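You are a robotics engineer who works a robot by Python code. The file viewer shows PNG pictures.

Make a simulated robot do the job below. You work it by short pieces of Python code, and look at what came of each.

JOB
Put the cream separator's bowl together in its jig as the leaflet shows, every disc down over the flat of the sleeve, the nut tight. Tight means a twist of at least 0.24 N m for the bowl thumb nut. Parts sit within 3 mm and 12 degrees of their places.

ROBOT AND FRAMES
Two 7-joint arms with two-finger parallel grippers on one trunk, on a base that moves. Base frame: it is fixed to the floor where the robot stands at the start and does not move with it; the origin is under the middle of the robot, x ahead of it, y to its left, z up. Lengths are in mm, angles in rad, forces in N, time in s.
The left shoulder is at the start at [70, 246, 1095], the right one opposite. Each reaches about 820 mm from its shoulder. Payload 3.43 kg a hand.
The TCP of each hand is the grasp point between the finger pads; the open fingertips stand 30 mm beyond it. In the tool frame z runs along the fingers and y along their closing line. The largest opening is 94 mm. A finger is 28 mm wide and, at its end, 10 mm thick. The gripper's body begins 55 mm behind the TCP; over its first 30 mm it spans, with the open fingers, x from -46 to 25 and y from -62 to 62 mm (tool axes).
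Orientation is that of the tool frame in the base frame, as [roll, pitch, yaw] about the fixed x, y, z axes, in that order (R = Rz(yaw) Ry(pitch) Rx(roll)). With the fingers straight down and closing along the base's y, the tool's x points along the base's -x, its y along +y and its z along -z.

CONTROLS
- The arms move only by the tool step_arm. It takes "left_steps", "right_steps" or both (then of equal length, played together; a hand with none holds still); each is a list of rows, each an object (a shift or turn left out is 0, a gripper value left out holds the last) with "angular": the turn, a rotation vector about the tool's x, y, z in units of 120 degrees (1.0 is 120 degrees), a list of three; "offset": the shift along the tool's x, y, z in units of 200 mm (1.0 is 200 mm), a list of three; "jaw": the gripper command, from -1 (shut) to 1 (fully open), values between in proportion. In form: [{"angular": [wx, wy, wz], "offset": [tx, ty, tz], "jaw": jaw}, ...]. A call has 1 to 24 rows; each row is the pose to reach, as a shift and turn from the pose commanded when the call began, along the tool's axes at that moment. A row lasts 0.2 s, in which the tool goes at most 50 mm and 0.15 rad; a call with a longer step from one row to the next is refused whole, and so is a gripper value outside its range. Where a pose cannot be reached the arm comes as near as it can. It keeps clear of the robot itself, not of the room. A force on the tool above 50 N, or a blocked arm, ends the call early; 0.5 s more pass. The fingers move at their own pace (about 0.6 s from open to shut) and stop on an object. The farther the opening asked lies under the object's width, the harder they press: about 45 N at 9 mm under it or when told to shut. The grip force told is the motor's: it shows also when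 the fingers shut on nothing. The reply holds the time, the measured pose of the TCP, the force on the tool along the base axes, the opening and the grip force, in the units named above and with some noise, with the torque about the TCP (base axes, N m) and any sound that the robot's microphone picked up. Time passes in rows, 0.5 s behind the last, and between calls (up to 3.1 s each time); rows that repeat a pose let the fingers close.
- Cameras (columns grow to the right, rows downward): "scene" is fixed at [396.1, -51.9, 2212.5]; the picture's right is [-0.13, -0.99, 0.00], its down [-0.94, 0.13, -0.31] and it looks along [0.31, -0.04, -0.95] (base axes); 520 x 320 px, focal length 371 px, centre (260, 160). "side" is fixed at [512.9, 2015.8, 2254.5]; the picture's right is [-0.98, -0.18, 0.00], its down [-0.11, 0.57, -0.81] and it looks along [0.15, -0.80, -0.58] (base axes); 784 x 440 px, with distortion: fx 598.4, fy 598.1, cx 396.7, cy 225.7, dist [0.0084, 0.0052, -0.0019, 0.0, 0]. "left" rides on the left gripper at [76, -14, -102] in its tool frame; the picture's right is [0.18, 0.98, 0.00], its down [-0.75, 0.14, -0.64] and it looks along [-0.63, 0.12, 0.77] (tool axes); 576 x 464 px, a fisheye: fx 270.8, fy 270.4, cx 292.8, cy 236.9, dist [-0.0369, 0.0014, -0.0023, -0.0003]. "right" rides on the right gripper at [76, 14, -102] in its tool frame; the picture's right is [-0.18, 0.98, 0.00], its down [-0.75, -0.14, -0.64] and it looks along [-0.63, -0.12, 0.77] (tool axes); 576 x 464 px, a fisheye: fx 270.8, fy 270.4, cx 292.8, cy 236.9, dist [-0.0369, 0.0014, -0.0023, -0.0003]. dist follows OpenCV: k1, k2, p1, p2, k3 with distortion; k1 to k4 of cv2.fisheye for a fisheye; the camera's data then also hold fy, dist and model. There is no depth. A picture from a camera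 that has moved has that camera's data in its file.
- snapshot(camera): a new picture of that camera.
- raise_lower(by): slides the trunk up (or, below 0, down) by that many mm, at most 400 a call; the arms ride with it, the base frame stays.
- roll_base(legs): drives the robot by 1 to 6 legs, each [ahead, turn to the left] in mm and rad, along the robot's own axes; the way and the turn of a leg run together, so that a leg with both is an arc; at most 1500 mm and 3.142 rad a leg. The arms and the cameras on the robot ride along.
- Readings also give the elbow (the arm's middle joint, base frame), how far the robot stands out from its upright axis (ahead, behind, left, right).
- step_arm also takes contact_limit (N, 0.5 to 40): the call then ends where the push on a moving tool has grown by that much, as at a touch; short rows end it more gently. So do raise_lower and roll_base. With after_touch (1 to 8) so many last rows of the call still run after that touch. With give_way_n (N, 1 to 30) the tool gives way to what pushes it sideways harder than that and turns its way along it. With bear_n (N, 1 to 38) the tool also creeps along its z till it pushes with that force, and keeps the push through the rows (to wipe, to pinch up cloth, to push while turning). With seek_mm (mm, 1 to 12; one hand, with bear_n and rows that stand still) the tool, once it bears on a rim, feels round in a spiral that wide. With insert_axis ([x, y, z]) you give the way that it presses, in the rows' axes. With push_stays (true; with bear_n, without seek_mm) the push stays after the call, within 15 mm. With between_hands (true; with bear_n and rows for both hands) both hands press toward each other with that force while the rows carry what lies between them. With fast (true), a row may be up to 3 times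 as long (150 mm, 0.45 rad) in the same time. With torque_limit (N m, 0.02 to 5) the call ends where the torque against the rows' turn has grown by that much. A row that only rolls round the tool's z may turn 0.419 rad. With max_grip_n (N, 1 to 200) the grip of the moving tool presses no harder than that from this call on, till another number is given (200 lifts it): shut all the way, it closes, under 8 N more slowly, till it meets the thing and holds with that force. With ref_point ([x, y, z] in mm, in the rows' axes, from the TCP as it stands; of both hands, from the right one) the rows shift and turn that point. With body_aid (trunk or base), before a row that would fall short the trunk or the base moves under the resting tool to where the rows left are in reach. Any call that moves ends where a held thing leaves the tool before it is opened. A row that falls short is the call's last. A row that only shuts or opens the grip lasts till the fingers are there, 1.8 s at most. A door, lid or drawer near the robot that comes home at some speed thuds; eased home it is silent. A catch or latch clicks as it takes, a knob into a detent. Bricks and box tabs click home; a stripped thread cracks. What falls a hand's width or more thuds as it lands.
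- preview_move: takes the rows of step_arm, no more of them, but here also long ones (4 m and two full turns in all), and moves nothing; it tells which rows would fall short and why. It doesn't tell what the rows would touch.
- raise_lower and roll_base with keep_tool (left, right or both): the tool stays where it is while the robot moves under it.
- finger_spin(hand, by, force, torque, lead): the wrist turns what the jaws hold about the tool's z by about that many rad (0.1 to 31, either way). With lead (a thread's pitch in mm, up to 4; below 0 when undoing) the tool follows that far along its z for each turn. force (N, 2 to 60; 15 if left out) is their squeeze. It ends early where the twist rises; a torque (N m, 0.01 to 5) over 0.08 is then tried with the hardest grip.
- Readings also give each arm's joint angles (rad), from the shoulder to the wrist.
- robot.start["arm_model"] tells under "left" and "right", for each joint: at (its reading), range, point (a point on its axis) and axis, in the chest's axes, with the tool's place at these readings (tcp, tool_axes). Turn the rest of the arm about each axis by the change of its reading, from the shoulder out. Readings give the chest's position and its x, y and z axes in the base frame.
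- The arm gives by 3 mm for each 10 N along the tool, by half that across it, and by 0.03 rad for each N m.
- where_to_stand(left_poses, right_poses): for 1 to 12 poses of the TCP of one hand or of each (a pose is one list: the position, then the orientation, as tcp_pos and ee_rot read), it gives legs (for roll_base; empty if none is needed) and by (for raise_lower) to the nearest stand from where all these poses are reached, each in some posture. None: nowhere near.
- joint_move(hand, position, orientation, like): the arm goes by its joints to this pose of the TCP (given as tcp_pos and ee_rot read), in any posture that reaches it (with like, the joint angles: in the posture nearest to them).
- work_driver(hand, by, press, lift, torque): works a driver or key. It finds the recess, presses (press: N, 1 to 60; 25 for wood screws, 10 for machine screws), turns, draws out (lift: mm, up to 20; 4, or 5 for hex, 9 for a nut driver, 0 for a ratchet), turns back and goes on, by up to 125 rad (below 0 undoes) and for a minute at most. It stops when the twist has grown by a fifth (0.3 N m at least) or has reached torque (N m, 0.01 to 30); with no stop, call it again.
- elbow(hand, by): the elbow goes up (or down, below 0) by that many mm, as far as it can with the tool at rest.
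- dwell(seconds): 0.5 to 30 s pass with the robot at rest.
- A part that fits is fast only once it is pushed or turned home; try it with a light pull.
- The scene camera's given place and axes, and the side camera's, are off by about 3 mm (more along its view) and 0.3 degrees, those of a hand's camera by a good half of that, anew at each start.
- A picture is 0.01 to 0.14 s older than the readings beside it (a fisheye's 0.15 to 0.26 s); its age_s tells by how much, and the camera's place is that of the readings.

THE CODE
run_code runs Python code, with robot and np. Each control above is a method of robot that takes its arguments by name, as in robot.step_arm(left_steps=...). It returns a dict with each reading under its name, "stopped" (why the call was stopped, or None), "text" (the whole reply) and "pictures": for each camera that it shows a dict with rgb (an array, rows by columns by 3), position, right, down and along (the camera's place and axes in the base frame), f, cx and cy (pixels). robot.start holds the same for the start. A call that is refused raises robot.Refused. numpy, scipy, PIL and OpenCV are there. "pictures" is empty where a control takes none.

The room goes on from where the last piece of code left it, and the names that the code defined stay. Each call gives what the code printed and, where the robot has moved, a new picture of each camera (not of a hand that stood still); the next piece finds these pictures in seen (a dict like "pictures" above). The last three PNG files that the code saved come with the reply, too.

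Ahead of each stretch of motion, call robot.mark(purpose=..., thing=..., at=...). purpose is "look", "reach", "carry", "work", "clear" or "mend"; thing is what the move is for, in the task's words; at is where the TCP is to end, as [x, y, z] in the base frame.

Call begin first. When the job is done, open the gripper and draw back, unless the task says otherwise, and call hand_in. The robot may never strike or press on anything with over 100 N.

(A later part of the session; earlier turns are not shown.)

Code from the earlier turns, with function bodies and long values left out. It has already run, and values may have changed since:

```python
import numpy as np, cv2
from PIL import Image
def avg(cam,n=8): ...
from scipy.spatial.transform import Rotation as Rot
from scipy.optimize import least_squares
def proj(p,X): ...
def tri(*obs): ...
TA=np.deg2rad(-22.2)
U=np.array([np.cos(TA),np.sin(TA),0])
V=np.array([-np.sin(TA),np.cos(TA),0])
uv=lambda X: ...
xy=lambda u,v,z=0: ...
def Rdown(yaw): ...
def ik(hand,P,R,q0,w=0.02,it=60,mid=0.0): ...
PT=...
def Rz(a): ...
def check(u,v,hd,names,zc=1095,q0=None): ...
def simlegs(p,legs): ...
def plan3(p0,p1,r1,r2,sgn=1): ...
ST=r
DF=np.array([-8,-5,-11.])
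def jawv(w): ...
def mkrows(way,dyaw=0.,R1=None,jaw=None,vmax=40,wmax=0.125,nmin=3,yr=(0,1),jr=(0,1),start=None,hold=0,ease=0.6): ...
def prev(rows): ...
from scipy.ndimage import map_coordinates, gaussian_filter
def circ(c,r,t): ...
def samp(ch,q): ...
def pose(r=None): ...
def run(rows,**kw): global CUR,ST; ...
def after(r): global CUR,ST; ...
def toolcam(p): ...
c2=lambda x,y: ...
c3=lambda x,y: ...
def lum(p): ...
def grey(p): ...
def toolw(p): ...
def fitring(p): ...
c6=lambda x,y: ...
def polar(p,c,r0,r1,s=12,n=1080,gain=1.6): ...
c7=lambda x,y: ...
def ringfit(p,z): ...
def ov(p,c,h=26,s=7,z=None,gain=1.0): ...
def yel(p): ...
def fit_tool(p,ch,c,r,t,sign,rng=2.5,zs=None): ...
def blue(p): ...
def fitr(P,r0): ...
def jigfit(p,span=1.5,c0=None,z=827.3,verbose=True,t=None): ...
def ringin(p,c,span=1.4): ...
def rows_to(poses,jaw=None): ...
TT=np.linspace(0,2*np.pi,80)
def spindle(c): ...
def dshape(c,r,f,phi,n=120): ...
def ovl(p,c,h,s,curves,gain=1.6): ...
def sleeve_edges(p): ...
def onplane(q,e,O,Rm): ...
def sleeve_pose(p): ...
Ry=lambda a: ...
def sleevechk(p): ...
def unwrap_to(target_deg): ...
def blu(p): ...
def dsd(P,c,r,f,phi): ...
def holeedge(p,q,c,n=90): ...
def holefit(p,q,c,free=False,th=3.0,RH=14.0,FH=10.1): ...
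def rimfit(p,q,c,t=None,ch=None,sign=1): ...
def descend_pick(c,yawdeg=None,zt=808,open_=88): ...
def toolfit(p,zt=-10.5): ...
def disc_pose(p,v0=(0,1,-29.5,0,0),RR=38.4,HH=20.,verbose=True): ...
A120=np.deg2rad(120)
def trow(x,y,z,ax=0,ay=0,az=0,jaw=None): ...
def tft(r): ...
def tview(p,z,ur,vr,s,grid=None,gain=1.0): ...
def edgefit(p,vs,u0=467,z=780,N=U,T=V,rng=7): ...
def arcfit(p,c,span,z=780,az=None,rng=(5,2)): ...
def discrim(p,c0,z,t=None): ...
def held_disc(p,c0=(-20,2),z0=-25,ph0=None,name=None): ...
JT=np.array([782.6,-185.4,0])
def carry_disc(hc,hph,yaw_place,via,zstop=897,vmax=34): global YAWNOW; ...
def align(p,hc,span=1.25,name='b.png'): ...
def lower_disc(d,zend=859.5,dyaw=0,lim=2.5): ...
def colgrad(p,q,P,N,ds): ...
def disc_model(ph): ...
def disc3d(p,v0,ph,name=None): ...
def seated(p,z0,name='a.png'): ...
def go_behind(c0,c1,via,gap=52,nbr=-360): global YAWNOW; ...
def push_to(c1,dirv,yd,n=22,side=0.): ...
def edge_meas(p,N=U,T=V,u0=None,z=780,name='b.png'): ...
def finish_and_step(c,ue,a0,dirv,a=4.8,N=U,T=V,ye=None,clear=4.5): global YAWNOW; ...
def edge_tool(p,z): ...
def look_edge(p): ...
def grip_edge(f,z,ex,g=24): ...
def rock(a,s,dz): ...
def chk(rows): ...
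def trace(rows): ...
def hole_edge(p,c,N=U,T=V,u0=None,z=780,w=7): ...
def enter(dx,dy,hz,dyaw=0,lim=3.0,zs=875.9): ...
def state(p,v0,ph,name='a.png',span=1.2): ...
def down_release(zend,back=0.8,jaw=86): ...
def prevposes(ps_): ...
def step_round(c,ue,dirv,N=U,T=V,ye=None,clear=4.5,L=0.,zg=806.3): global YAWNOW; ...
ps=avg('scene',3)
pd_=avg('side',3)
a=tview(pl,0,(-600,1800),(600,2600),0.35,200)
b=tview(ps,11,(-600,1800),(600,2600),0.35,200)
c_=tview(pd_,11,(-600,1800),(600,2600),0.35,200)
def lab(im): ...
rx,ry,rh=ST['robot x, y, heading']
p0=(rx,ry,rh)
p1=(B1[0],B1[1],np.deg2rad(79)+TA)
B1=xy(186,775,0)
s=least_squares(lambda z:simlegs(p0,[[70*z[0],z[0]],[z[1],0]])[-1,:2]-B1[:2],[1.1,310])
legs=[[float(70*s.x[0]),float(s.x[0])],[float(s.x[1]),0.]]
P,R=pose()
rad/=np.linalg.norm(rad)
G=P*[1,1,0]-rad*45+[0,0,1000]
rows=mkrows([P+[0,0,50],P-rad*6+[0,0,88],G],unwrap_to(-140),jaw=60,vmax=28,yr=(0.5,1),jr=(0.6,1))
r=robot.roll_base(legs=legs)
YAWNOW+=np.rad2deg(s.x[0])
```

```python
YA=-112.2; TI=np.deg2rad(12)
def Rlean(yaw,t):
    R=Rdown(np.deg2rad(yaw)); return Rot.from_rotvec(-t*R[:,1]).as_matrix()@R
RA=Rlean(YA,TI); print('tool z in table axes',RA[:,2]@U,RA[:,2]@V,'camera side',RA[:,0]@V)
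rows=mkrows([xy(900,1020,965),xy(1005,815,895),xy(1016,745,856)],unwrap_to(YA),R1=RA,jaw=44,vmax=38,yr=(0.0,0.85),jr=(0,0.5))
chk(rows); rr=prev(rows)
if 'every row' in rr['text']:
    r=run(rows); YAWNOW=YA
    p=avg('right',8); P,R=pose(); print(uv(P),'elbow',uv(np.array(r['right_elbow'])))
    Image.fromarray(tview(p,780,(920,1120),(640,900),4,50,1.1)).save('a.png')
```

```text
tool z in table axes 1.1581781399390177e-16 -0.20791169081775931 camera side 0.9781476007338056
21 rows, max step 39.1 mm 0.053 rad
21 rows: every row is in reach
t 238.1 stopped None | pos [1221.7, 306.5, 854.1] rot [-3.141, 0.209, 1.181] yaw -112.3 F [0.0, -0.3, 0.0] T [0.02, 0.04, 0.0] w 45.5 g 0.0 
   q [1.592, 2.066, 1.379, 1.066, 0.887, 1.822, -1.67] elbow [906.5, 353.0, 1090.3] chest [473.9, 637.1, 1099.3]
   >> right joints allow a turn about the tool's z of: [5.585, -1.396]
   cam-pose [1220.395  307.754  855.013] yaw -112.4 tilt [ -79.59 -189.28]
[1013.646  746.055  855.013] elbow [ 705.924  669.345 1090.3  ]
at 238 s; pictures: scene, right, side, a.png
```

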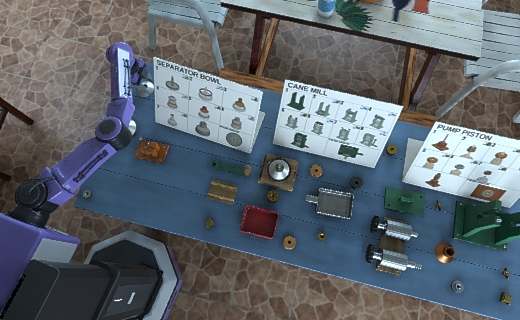

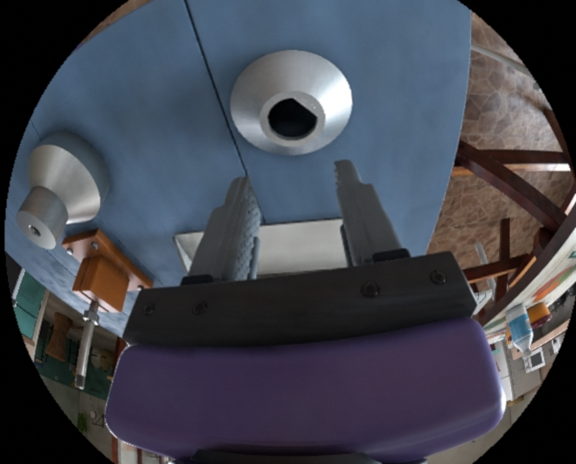

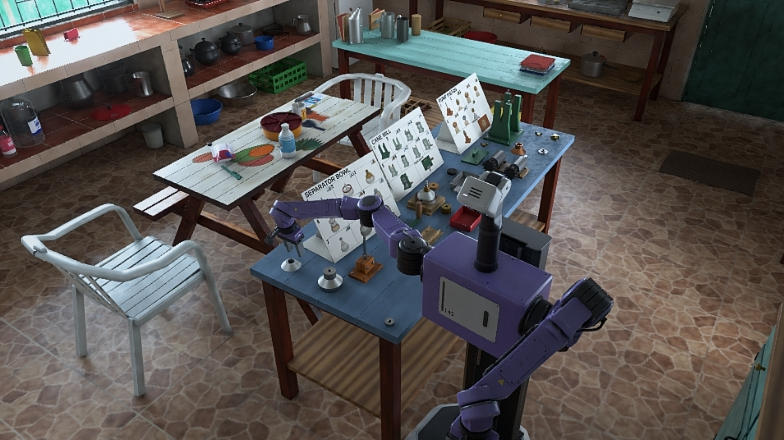

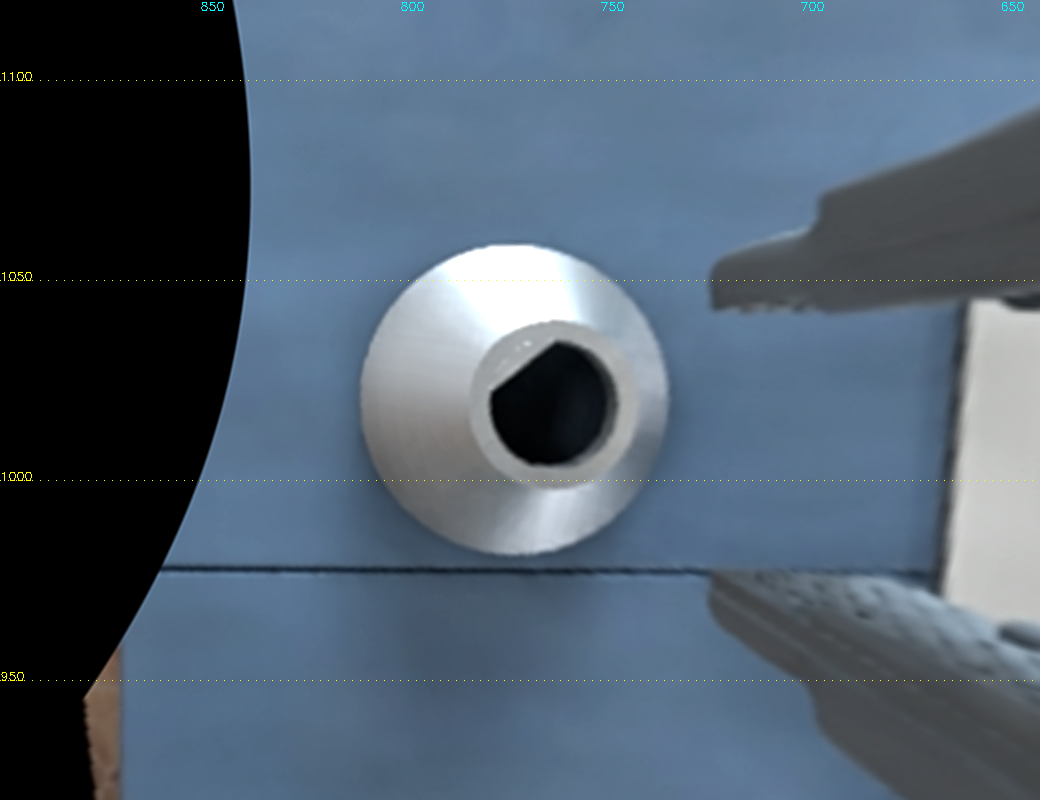

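```python
c0,res=arcfit(p,xy(1020.3,774.5,0),3.1,780); print(uv(c0),res)
uA=c0@U-1.3; vA=c0@V; VE=872.7; ZA=814.6
E=xy(uA-2,VE-14-33.6,ZA); Bk=xy(uA,vA-44,ZA)
robot.mark(purpose='work',thing='disc (fifth) slid to the table edge',at=[float(k) for k in E])
P,R=pose()
seq=[P*0.7+Bk*0.3+V*-2,P*0.4+Bk*0.6+V*-4,Bk+[0,0,7],Bk+[0,0,1.5],Bk+V*1.5]
n=13; t=np.arange(1,n+1)/n; t=0.3*t+0.7*(3*t*t-2*t**3); seq+=[(Bk+V*1.5)*(1-g)+E*g for g in t]
rows=rows_to([(X,RA) for X in seq],jaw=44); print([np.round(uv(X)) for X in seq[:6]]); assert chk(rows)
r=run(rows)
p=avg('right',8); P,R=pose(); print(uv(P))
Image.fromarray(tview(p,780,(930,1110),(790,930),6,50,1.1)).save('a.png')
```

```text
[1020.219  771.619  780.   ] 0.29590635876461135
[array([1015.,  739.,  843.]), array([1017.,  731.,  831.]), array([1019.,  728.,  822.]), array([1019.,  728.,  816.]), array([1019.,  729.,  815.]), array([1019.,  732.,  815.])]
18 rows, max step 14.4 mm 0.004 rad
t 242.8 stopped None | pos [1254.8, 379.6, 815.5] rot [3.139, 0.218, 1.185] yaw -112.1 F [0.3, 0.9, -1.1] T [-0.01, 0.03, 0.0] w 45.8 g 0.1 
   q [1.742, 1.88, 1.157, 0.983, 0.942, 1.745, -1.522] elbow [945.5, 393.1, 1077.0] chest [474.0, 637.1, 1099.3]
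   >> right joints allow a turn about the tool's z of: [4.712, -1.396]
   cam-pose [1254.381  378.066  815.955] yaw -112.0 tilt [ -78.52  -199.456]
[1018.546  823.997  815.955]
at 243 s; pictures: scene, right, side, a.png
```

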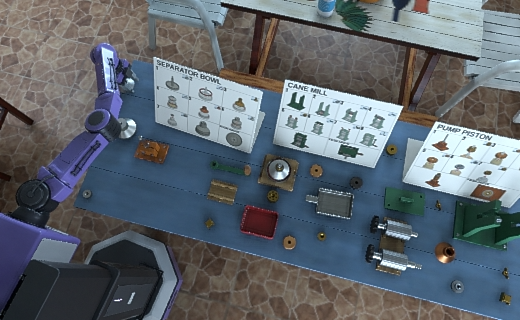

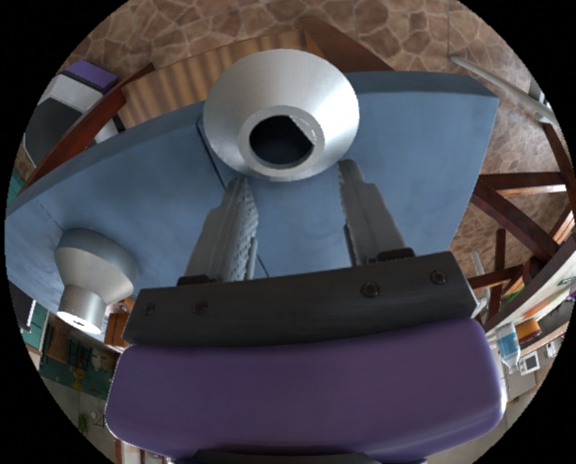

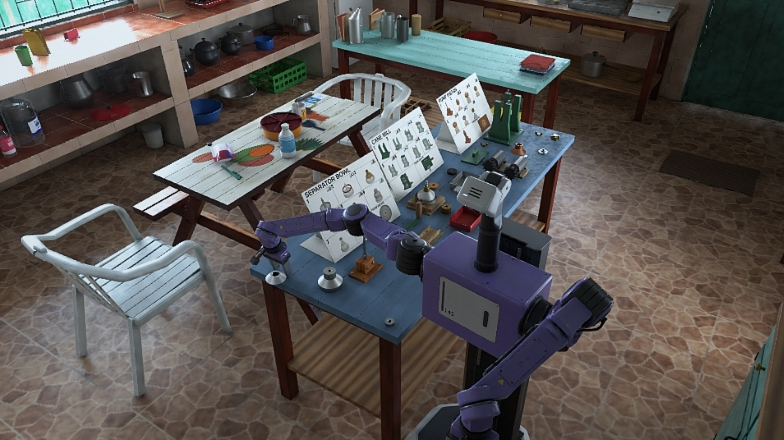

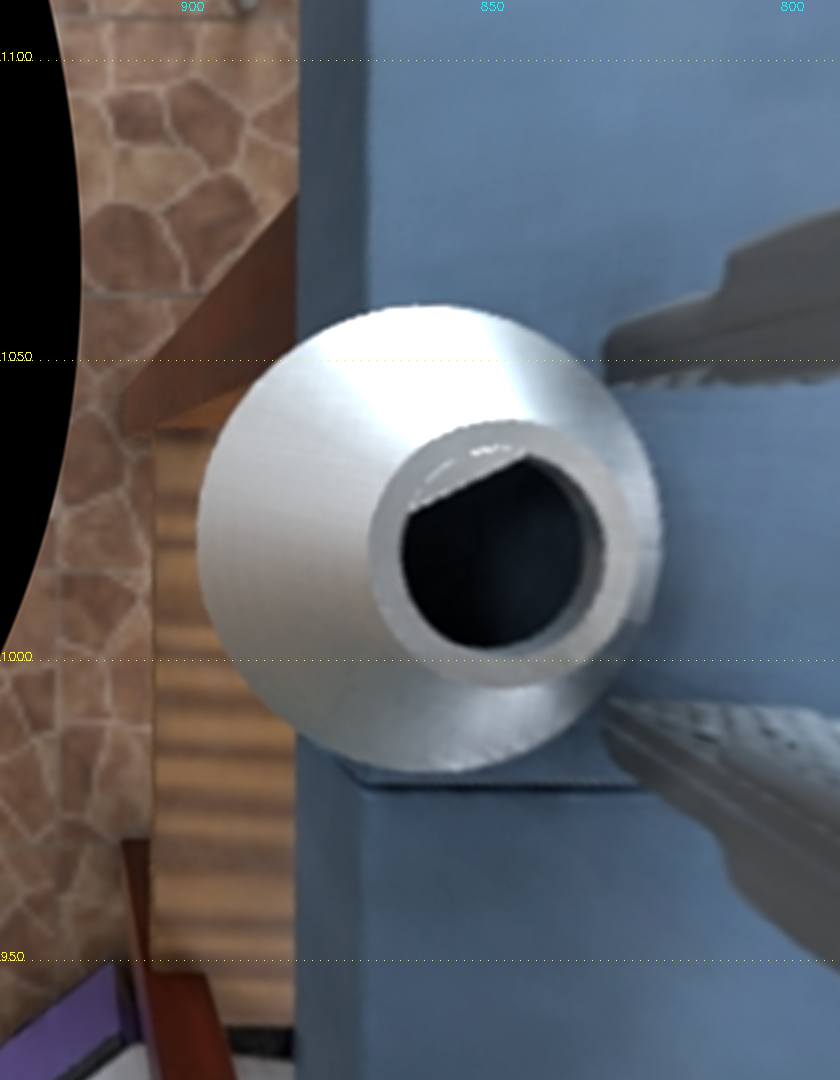

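```python
def end_meas(p,c0,name='a.png'):
    z=780.5; c=np.array([c0[0],c0[1],z]); 
    for it in range(3):
        t=np.linspace(0,2*np.pi,120,endpoint=False); Nn=np.stack([np.cos(t),np.sin(t),0*t],1); ds=np.arange(-(3,1.5,1)[it],(3,1.5,1)[it]+.01,0.1)
        g=colgrad(p,p,c+38.4*Nn,Nn,ds); Q=c+(38.4+ds[g.argmax(0)])[:,None]*Nn
        s=least_squares(lambda w:np.hypot(Q[:,0]-w[0],Q[:,1]-w[1])-w[2],[c[0],c[1],38.4],loss='cauchy',f_scale=0.2); w=s.x
        C=p['position']; k=38.4/w[2]; c=C+(np.array([w[0],w[1],c[2]])-C)*k
    ds=np.arange(-5,5,0.1); out=[]; L=p['rgb'].astype(float).sum(2)
    for du in np.r_[np.arange(-85,-46,3),np.arange(46,85,3)]:
        X=(c@U+du)*U+(VE-3+ds)[:,None]*V+[0,0,c[2]]; val=np.mean([samp(L,proj(p,X+U*o)) for o in (-1,0,1)],0); out.append((du,VE-3+ds[np.argmin(np.gradient(gaussian_filter(val,3)))]))
    o=np.array(out); l=np.median(o[o[:,0]<0,1]); r_=np.median(o[o[:,0]>0,1]); ve=(l+r_)/2
    print('disc',uv(c),'edge %.1f %.1f'%(l,r_),'margin %.1f'%(ve-c@V))
    Image.fromarray(tview(p,c[2],(930,1110),(790,930),6,50,1.1)).save(name); return c,ve,ve-c@V
c,ve,a0=end_meas(p,xy(1020,858.3,0))
L=a0+0.3-4.2; print(L); assert 5<L<9
P,R=pose(); r=run(rows_to([(P+V*L*g,R) for g in (0.18,0.46,0.73,0.91,1)]))
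p=avg('right',8); c,ve,a0=end_meas(p,c+V*L)
```

```text
disc [1020.381  859.382  781.349] edge 870.4 869.3 margin 10.5
6.567803242393302
t 244.7 stopped None | pos [1257.1, 384.6, 814.9] rot [-3.141, 0.214, 1.188] yaw -111.9 F [-0.2, -0.1, -0.2] T [0.0, 0.0, 0.03] w 43.8 g 0.0 
   q [1.749, 1.866, 1.15, 0.977, 0.949, 1.745, -1.518] elbow [945.7, 395.1, 1076.1] chest [473.9, 637.2, 1099.3]
   >> right joints allow a turn about the tool's z of: [4.712, -1.396]
   cam-pose [1257.935  385.039  815.865] yaw -111.9 tilt [ -80.414 -192.662]
disc [1020.869  867.821  780.83 ] edge 871.7 870.3 margin 3.2
at 245 s; pictures: scene, right, side, a.png
```

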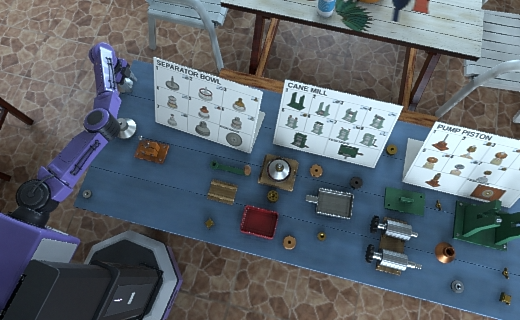

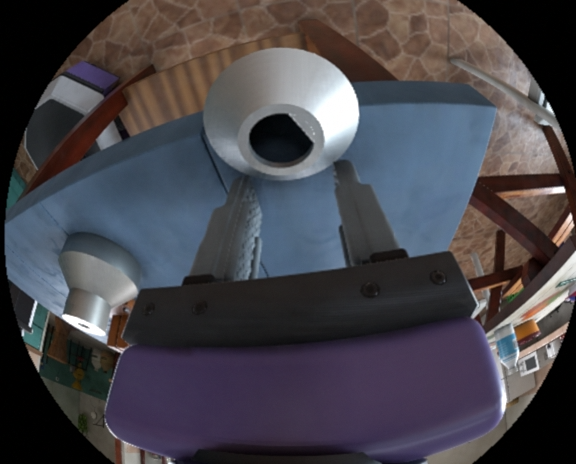

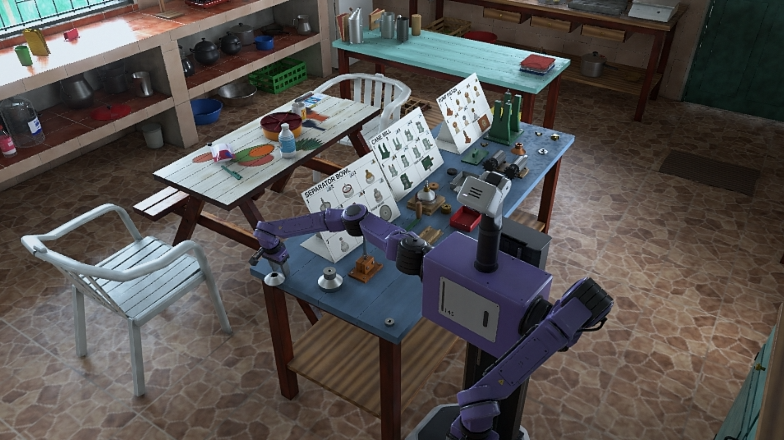

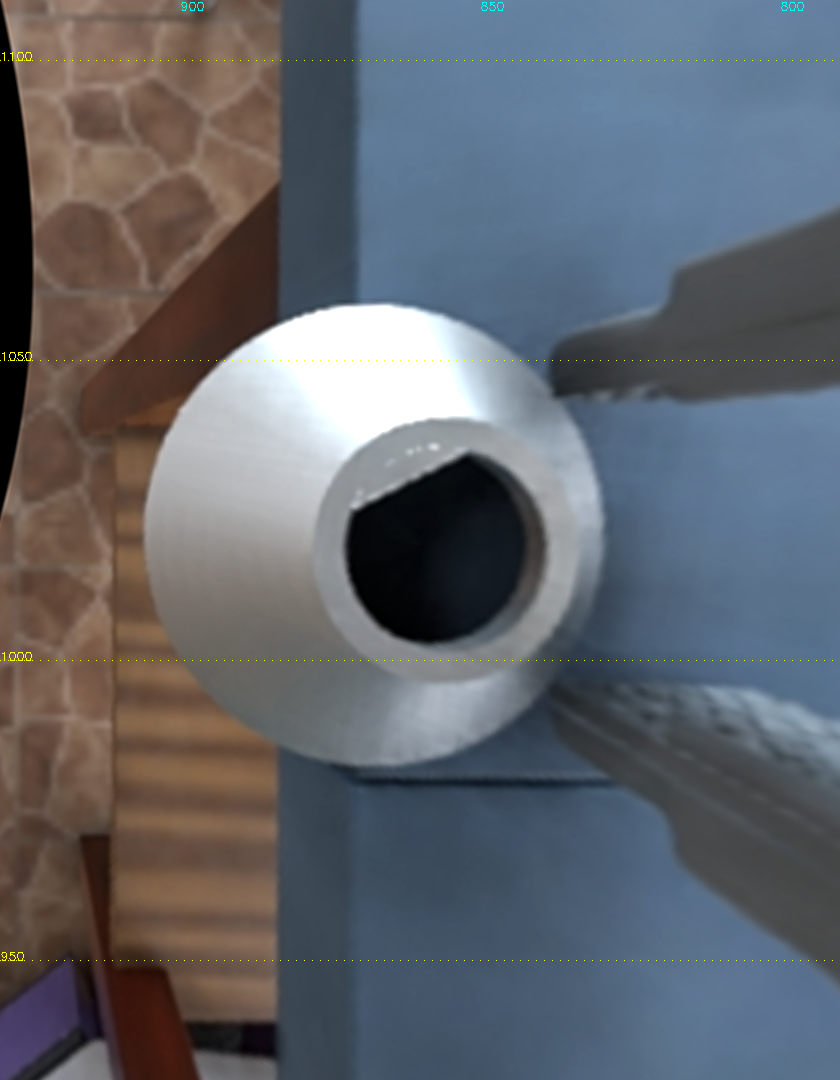

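```python
YG=-292.2; P,R=pose(); G=xy(c@U-1.3,ve+0.3+18.5,0)
robot.mark(purpose='reach',thing='disc (fifth) by its overhang',at=[float(G[0]),float(G[1]),806.0])
seq=[(P-V*3+[0,0,7],R),(P-V*3+[0,0,19],R)]
P1=seq[-1][0]; n=22
for i in range(1,n+1):
    g=i/n; s=3*g*g-2*g**3; z=P1[2]+(838-P1[2])*g+7*np.sin(np.pi*min(1,g*1.0))**0.6
    seq.append((np.r_[(P1*(1-s)+G*s)[:2],z],Rlean(YA+(YG-YA)*g,TI*max(0,1-2.0*g))))
rows=rows_to(seq)
for i,x in enumerate(rows): x['jaw']=jawv(44+48*np.clip((i-1)/10,0,1))
A=np.array([x['angular'] for x in rows])*A120
for i in range(1,len(A)):
    if np.linalg.norm(A[i]-A[i-1])>1: A[i]*=1-2*np.pi/np.linalg.norm(A[i]); rows[i]['angular']=[float(k) for k in A[i]/A120]
print(A[-3:]); ok=chk(rows); rr=prev(rows); print([round(s_[0][2]) for s_ in seq])
```

```text
[[0.3   0.046 2.846]
 [0.315 0.026 2.988]
 [0.33  0.003 3.129]]
24 rows, max step 12.0 mm 0.149 rad
24 rows: every row is in reach
[823, 835, 837, 838, 839, 840, 841, 842, 842, 843, 843, 843, 843, 844, 844, 843, 843, 843, 843, 842, 842, 841, 840, 838]
at 245 s; pictures: scene, side
```

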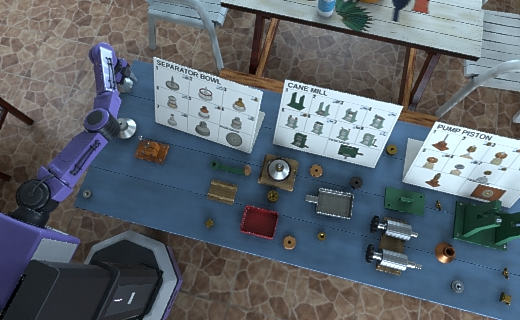

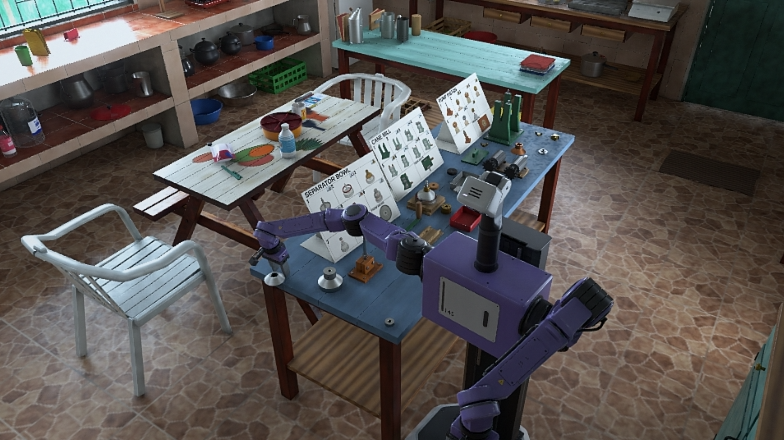

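```python
r=run(rows); YAWNOW=YG
p=avg('right',6); P,R=pose(); print(uv(P))
f,e=discrim(p,(-22,1),780-P[2]); z=780-P[2]; z=z-(38.4/f[0][2]-1)*(102.5-z); f,e=discrim(p,f[0][:2],z); print(f,z)
try:
    print(edge_tool(p,z))
except Exception as e_: print(e_)
Image.fromarray(ovl(toolw(p),np.array([-15,0,z]),75,7,[circ([f[0][0],f[0][1],z],38.4,TT)],1.3)).save('b.png')
```

```text
t 250.2 stopped None | pos [1280.4, 437.6, 836.5] rot [-3.141, -0.002, -1.96] yaw 67.7 F [0.6, 0.4, -0.1] T [-0.02, 0.04, 0.02] w 92.0 g 0.0 
   q [2.194, 1.908, 1.065, 0.986, 0.763, 1.862, 1.569] elbow [949.0, 399.7, 1042.6] chest [474.0, 636.8, 1096.0]
   >> right joints allow a turn about the tool's z of: [1.745, -4.538]
   cam-pose [1279.589  438.063  837.277] yaw 67.7 tilt [ 2.933 -5.313]
[1019.216  889.071  837.277]
(array([-24.037,   3.088,  38.414]), np.float64(0.07108168467538434)) -56.022098152111006
(np.float64(-22.949999999999957), np.float64(-20.599999999999923))
at 250 s; pictures: scene, right, side, b.png
```

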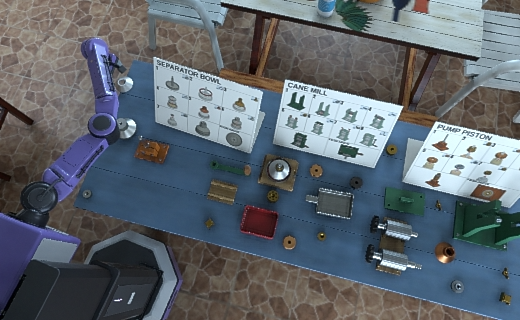

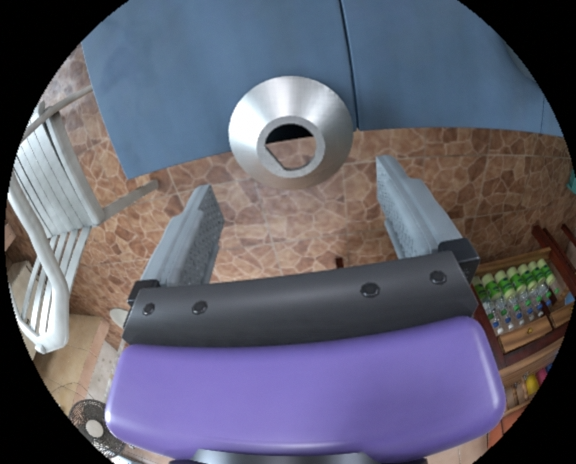

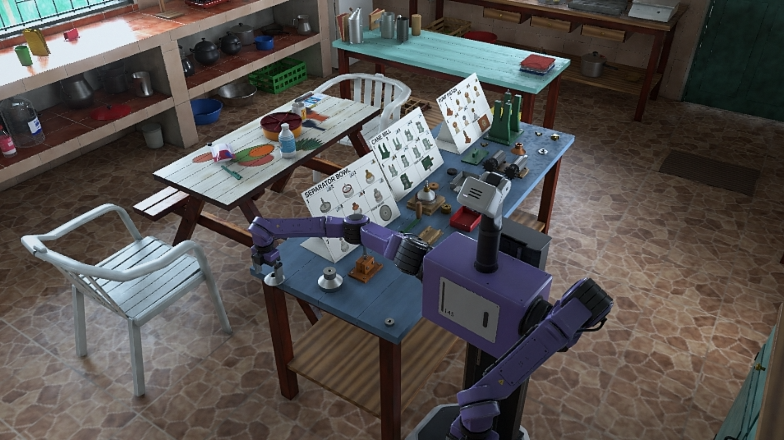

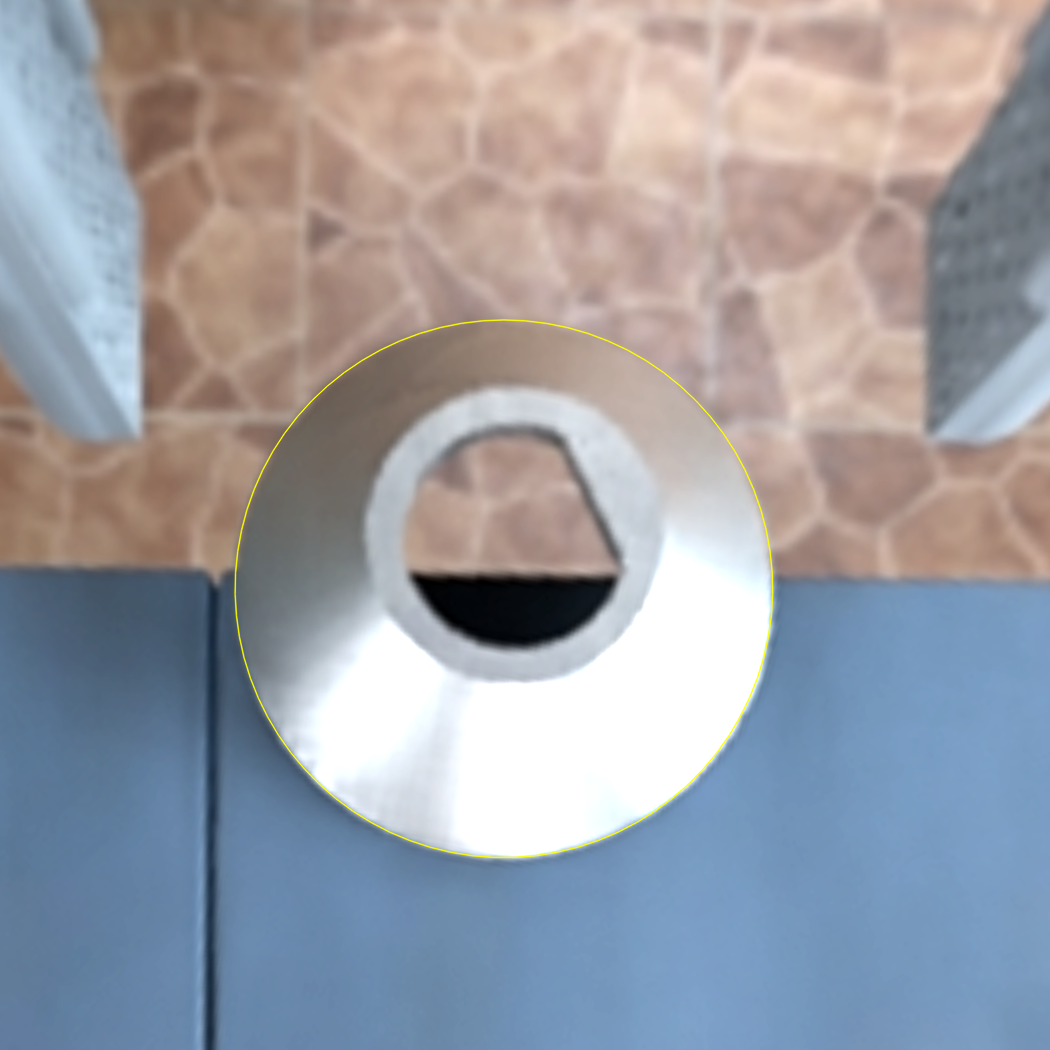

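```python
r=run([trow(3.3*min(1,g*1.5),1.5*min(1,g*1.5),30.2*g,az=0.008*g) for g in (0.2,0.5,0.78,0.94,1)])
f,z,ex=look_edge(avg('right',5))
if -21<ex<-16 and (ex-f[0])<4.5:
    r=grip_edge(f,z,ex+0.2,g=15)
    p=avg('right',6)
    hc,hph=held_disc(p,c0=(-19,1.3),ph0=295,name='a.png'); print(hc)
```

```text
t 251.5 stopped None | pos [1277.5, 435.0, 807.2] rot [-3.139, -0.003, -1.966] yaw 67.4 F [0.0, 0.6, -0.4] T [0.02, -0.03, 0.0] w 92.0 g 0.1 
   q [2.257, 1.925, 0.956, 0.97, 0.806, 1.78, 1.607] elbow [945.0, 402.2, 1034.1] chest [474.2, 636.8, 1096.0]
   >> right joints allow a turn about the tool's z of: [1.745, -4.712]
   cam-pose [1277.137  436.43   807.068] yaw 67.3 tilt [ 3.539 -7.449]
disc in tool (array([-21.263,   0.85 ,  38.388]), np.float64(0.08025285987842778)) z -28.3 edge x -17.6 -19.4 margin 2.7
t 253.3 stopped None | pos [1275.5, 434.3, 804.6] rot [-3.139, -0.003, -1.965] yaw 67.4 F [-0.3, 0.8, -0.2] T [0.02, 0.01, 0.02] w 75.1 g 13.2 
   q [2.225, 1.92, 0.958, 0.967, 0.845, 1.758, 1.616] elbow [945.0, 401.9, 1038.1] chest [474.5, 636.4, 1097.6]
   >> right joints allow a turn about the tool's z of: [1.745, -4.712]
   cam-pose [1276.024  434.441  803.749] yaw 67.4 tilt [ 2.248 -6.88 ]
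rim (array([-19.166,   1.121,  38.405]), np.float64(0.06956867048955928)) z -24.2 flat 297.0
[-19.166   1.121  -4.209]
at 253 s; pictures: scene, right, side, b.png, a.png
```

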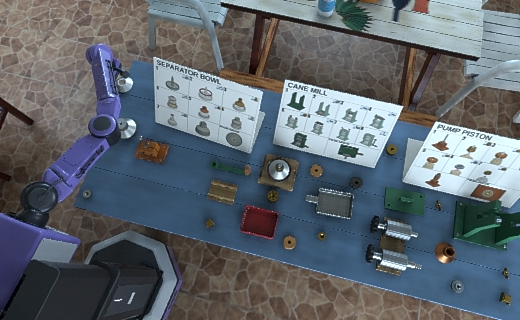

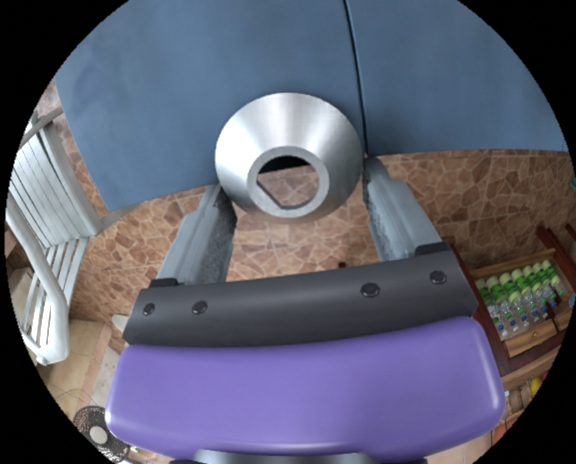

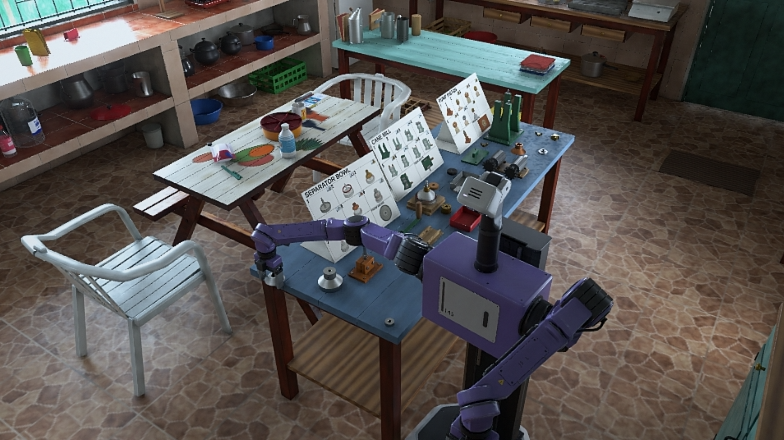

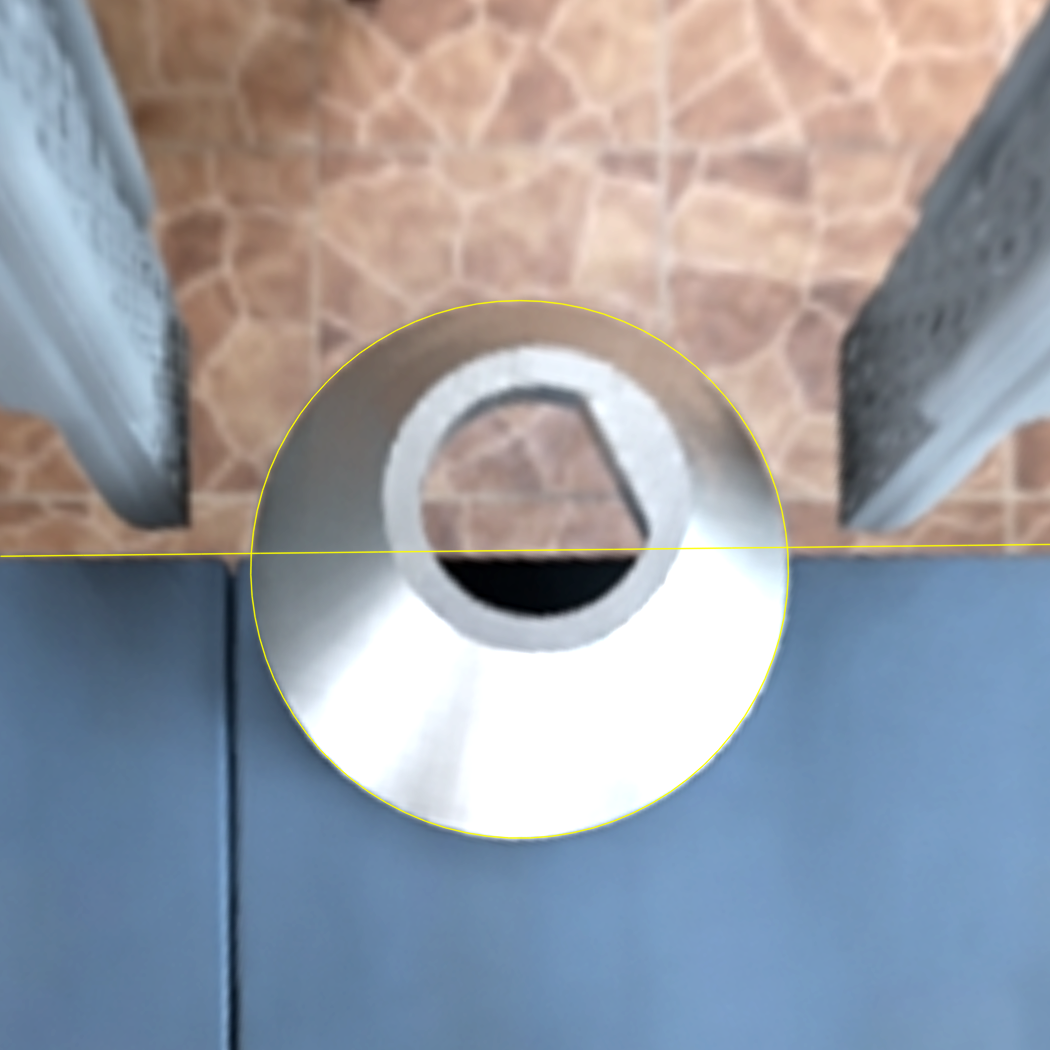

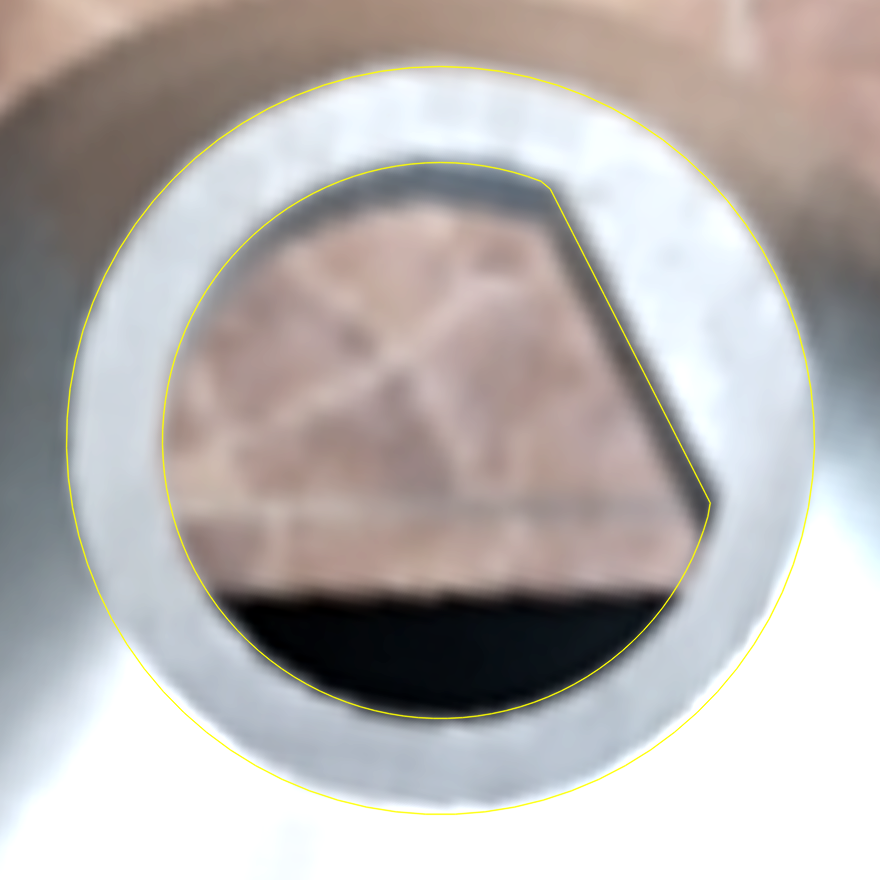

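```python
robot.mark(purpose='carry',thing='disc (fifth)',at=[797,-173,893])
r=run([trow(0,0,-2),trow(0,0,-5),trow(0.5,0,-9),trow(6,1,-13),trow(17,4,-17),trow(29,10,-22),trow(39,19,-29),trow(45,27,-36),trow(47,30,-39)])
p=avg('right',6); print(uv(pose()[0]))
v,Rm=disc3d(p,[hc[0],hc[1],hc[2]-20,0,0],hph,'a.png')
hc,hph=held_disc(p,c0=v[:2],z0=v[2],ph0=hph,name='b.png'); hc=v[:3]+20*Rm[:,2]
rx,ry,rh=ST['robot x, y, heading']; p0=(rx,ry,rh); B1=xy(140,55,0); h1=np.deg2rad(33)+TA
s=least_squares(lambda z:simlegs(p0,[[z[0],z[1]],[-55,h1-rh-z[1]]])[-1,:2]-B1[:2],[-650,0.05]); legs=[[float(s.x[0]),float(s.x[1])],[-55.,float(h1-rh-s.x[1])]]
print(legs,[np.round(uv(np.r_[x[:2],0])) for x in simlegs(p0,legs)])
PT['top']=xy(651,-552,815); PT['jig']=JT+[0,0,870]; check(140,55,33,['top','jig'],zc=1100)
Bq=xy(140,55,1100)
for z_ in (945,862):
    X=JT-Rdown(np.deg2rad(-319))@np.array([19.2,0,0])+[0,0,z_]; q=np.array([1.3,0.8,1.6,1.2,0.8,1.8,2.3])
    print(ik('right',Rz(h1).T@(X-Bq),Rdown(np.deg2rad(-319)-h1),q,mid=0.01))
```

```text
t 255.6 stopped None | pos [1231.6, 401.6, 843.3] rot [-3.139, -0.003, -1.965] yaw 67.4 F [-0.5, 0.2, -0.3] T [-0.02, -0.01, 0.01] w 75.1 g 13.1 
   q [2.007, 2.126, 1.286, 1.255, 0.696, 1.932, 1.567] elbow [896.0, 353.4, 1036.9] chest [474.5, 636.5, 1097.6]
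   >> right joints allow a turn about the tool's z of: [2.094, -4.712]
   cam-pose [1229.453  401.682  844.191] yaw 67.3 tilt [ 2.775 -5.037]
[986.543 836.443 844.191]
disc rim [-19.262   1.083 -23.955] tilt mrad [2.003 3.551] hole [-19.191   1.043  -3.955] res 0.19
rim (array([-19.164,   1.113,  38.398]), np.float64(0.08863941856515822)) z -24.1 flat 297.0
[[-669.6719205147488, 0.1412960572365259], [-55.0, -1.0188004980211383]] [array([165., 102.,   0.]), array([140.,  55.,   0.])]
stand [ 150.403   -1.975 1100.   ] 0.18849555921538763
top [  97.965 -787.384 -285.   ] R 542 az -87 [ 1.432  2.119  1.294  1.194  1.372  1.463 -2.982] err 0.0 0.036 elbow [ -56.68  -508.35     9.582]
jig [ 586.628 -298.638 -230.   ] R 519 az -6 [ 1.732  0.813  1.216  1.373  1.242  1.627 -2.982] err 0.0 0.021 elbow [ 287.959 -437.465   25.025]
(array([1.566, 0.768, 1.681, 1.282, 0.843, 2.059, 2.433]), np.float64(0.00045519324013457195), np.float64(1.6581390146348155e-06))
(array([1.394, 0.763, 1.708, 1.276, 0.845, 1.878, 2.521]), np.float64(0.0005086746329273757), np.float64(2.185954779896839e-06))
at 256 s; pictures: scene, right, side, a.png, b.png
```

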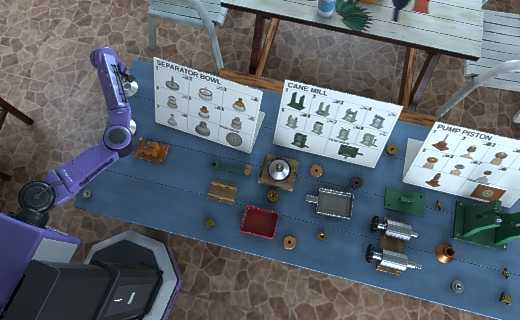

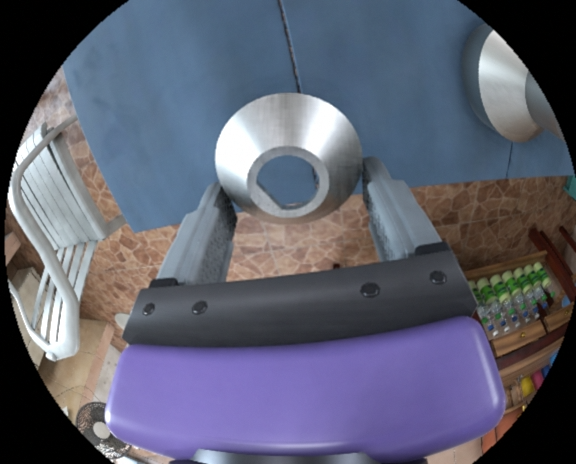

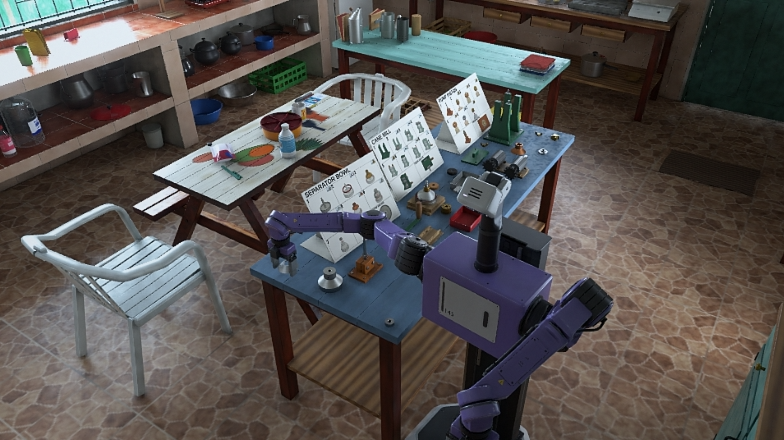

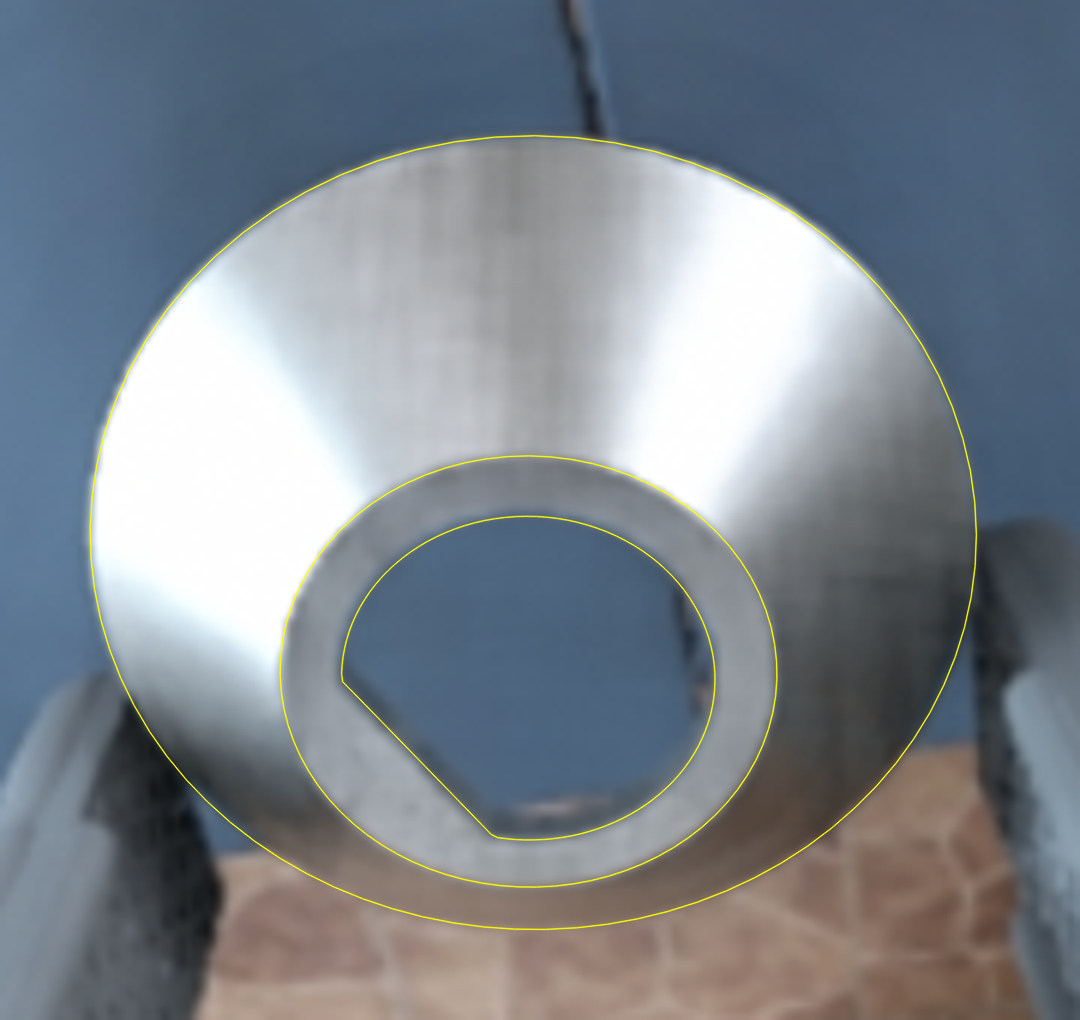

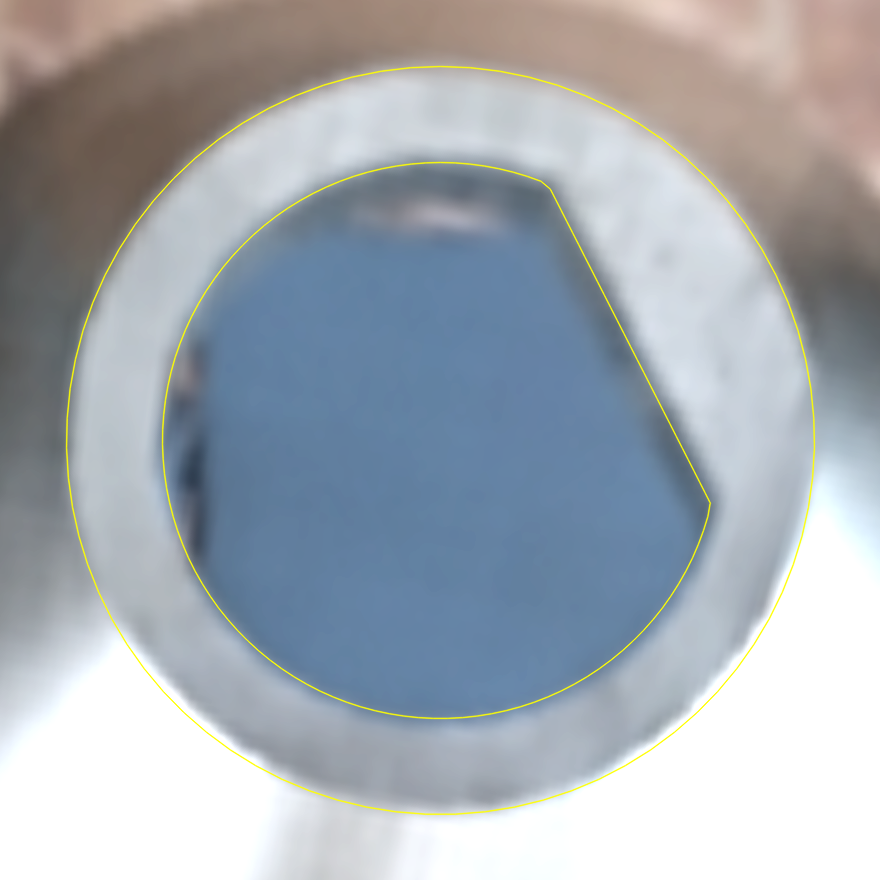

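```python
rows=mkrows([xy(950,838,905),xy(860,855,980),xy(805,868,1000)],unwrap_to(-292.6),vmax=32)
chk(rows); rr=prev(rows)
if 'every row' in rr['text']:
    r=run(rows); YAWNOW=-292.6
    PH=avg('right',8)
    v,Rm=disc3d(PH,v,hph,None)
    r=robot.roll_base(legs=legs); after(r); YAWNOW+=np.rad2deg(h1-rh)
    print(r['robot x, y, heading'],uv(np.r_[r['robot x, y, heading'][:2],0]),uv(pose()[0]))
    p=avg('right',8); v,Rm=disc3d(p,v,hph,None); PT0=p
```

```text
11 rows, max step 29.5 mm 0.001 rad
11 rows: every row is in reach
t 258.3 stopped None | pos [1074.9, 497.2, 1000.1] rot [-3.137, -0.003, -1.966] yaw 67.4 F [-0.5, -0.4, -0.6] T [0.01, -0.01, -0.02] w 75.1 g 13.2 
   q [1.742, 2.386, 1.794, 2.07, 0.632, 2.501, 1.726] elbow [822.8, 308.5, 1071.6] chest [474.4, 636.5, 1097.6]
   >> right joints allow a turn about the tool's z of: [1.571, -5.061]
   cam-pose [1074.176  497.47  1000.109] yaw 67.2 tilt [ 3.255 -6.626]
disc rim [-19.306   1.121 -23.877] tilt mrad [4.306 8.68 ] hole [-19.133   1.035  -3.878] res 0.14
t 265.2 stopped None | pos [425.6, -571.2, 1000.8] rot [-3.141, 0.002, -2.843] yaw 17.1 F [-0.1, 0.4, 0.1] T [0.0, 0.0, -0.01] w 75.1 g 13.7 
   q [1.747, 2.386, 1.792, 2.066, 0.635, 2.501, 1.724] elbow [119.7, -501.1, 1072.0] chest [147.0, -21.1, 1096.9]
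   cam-pose [ 424.288 -570.521  999.824] yaw 17.1 tilt [ 1.746 -1.167]
[147.4, -21.6, 0.19] [144.635  35.695   0.   ] [ 608.402 -367.915  999.824]
disc rim [-19.253   1.183 -23.658] tilt mrad [ 3.008 -4.215] hole [-19.337   1.123  -3.658] res 0.18
at 265 s; pictures: scene, right, left, side
```

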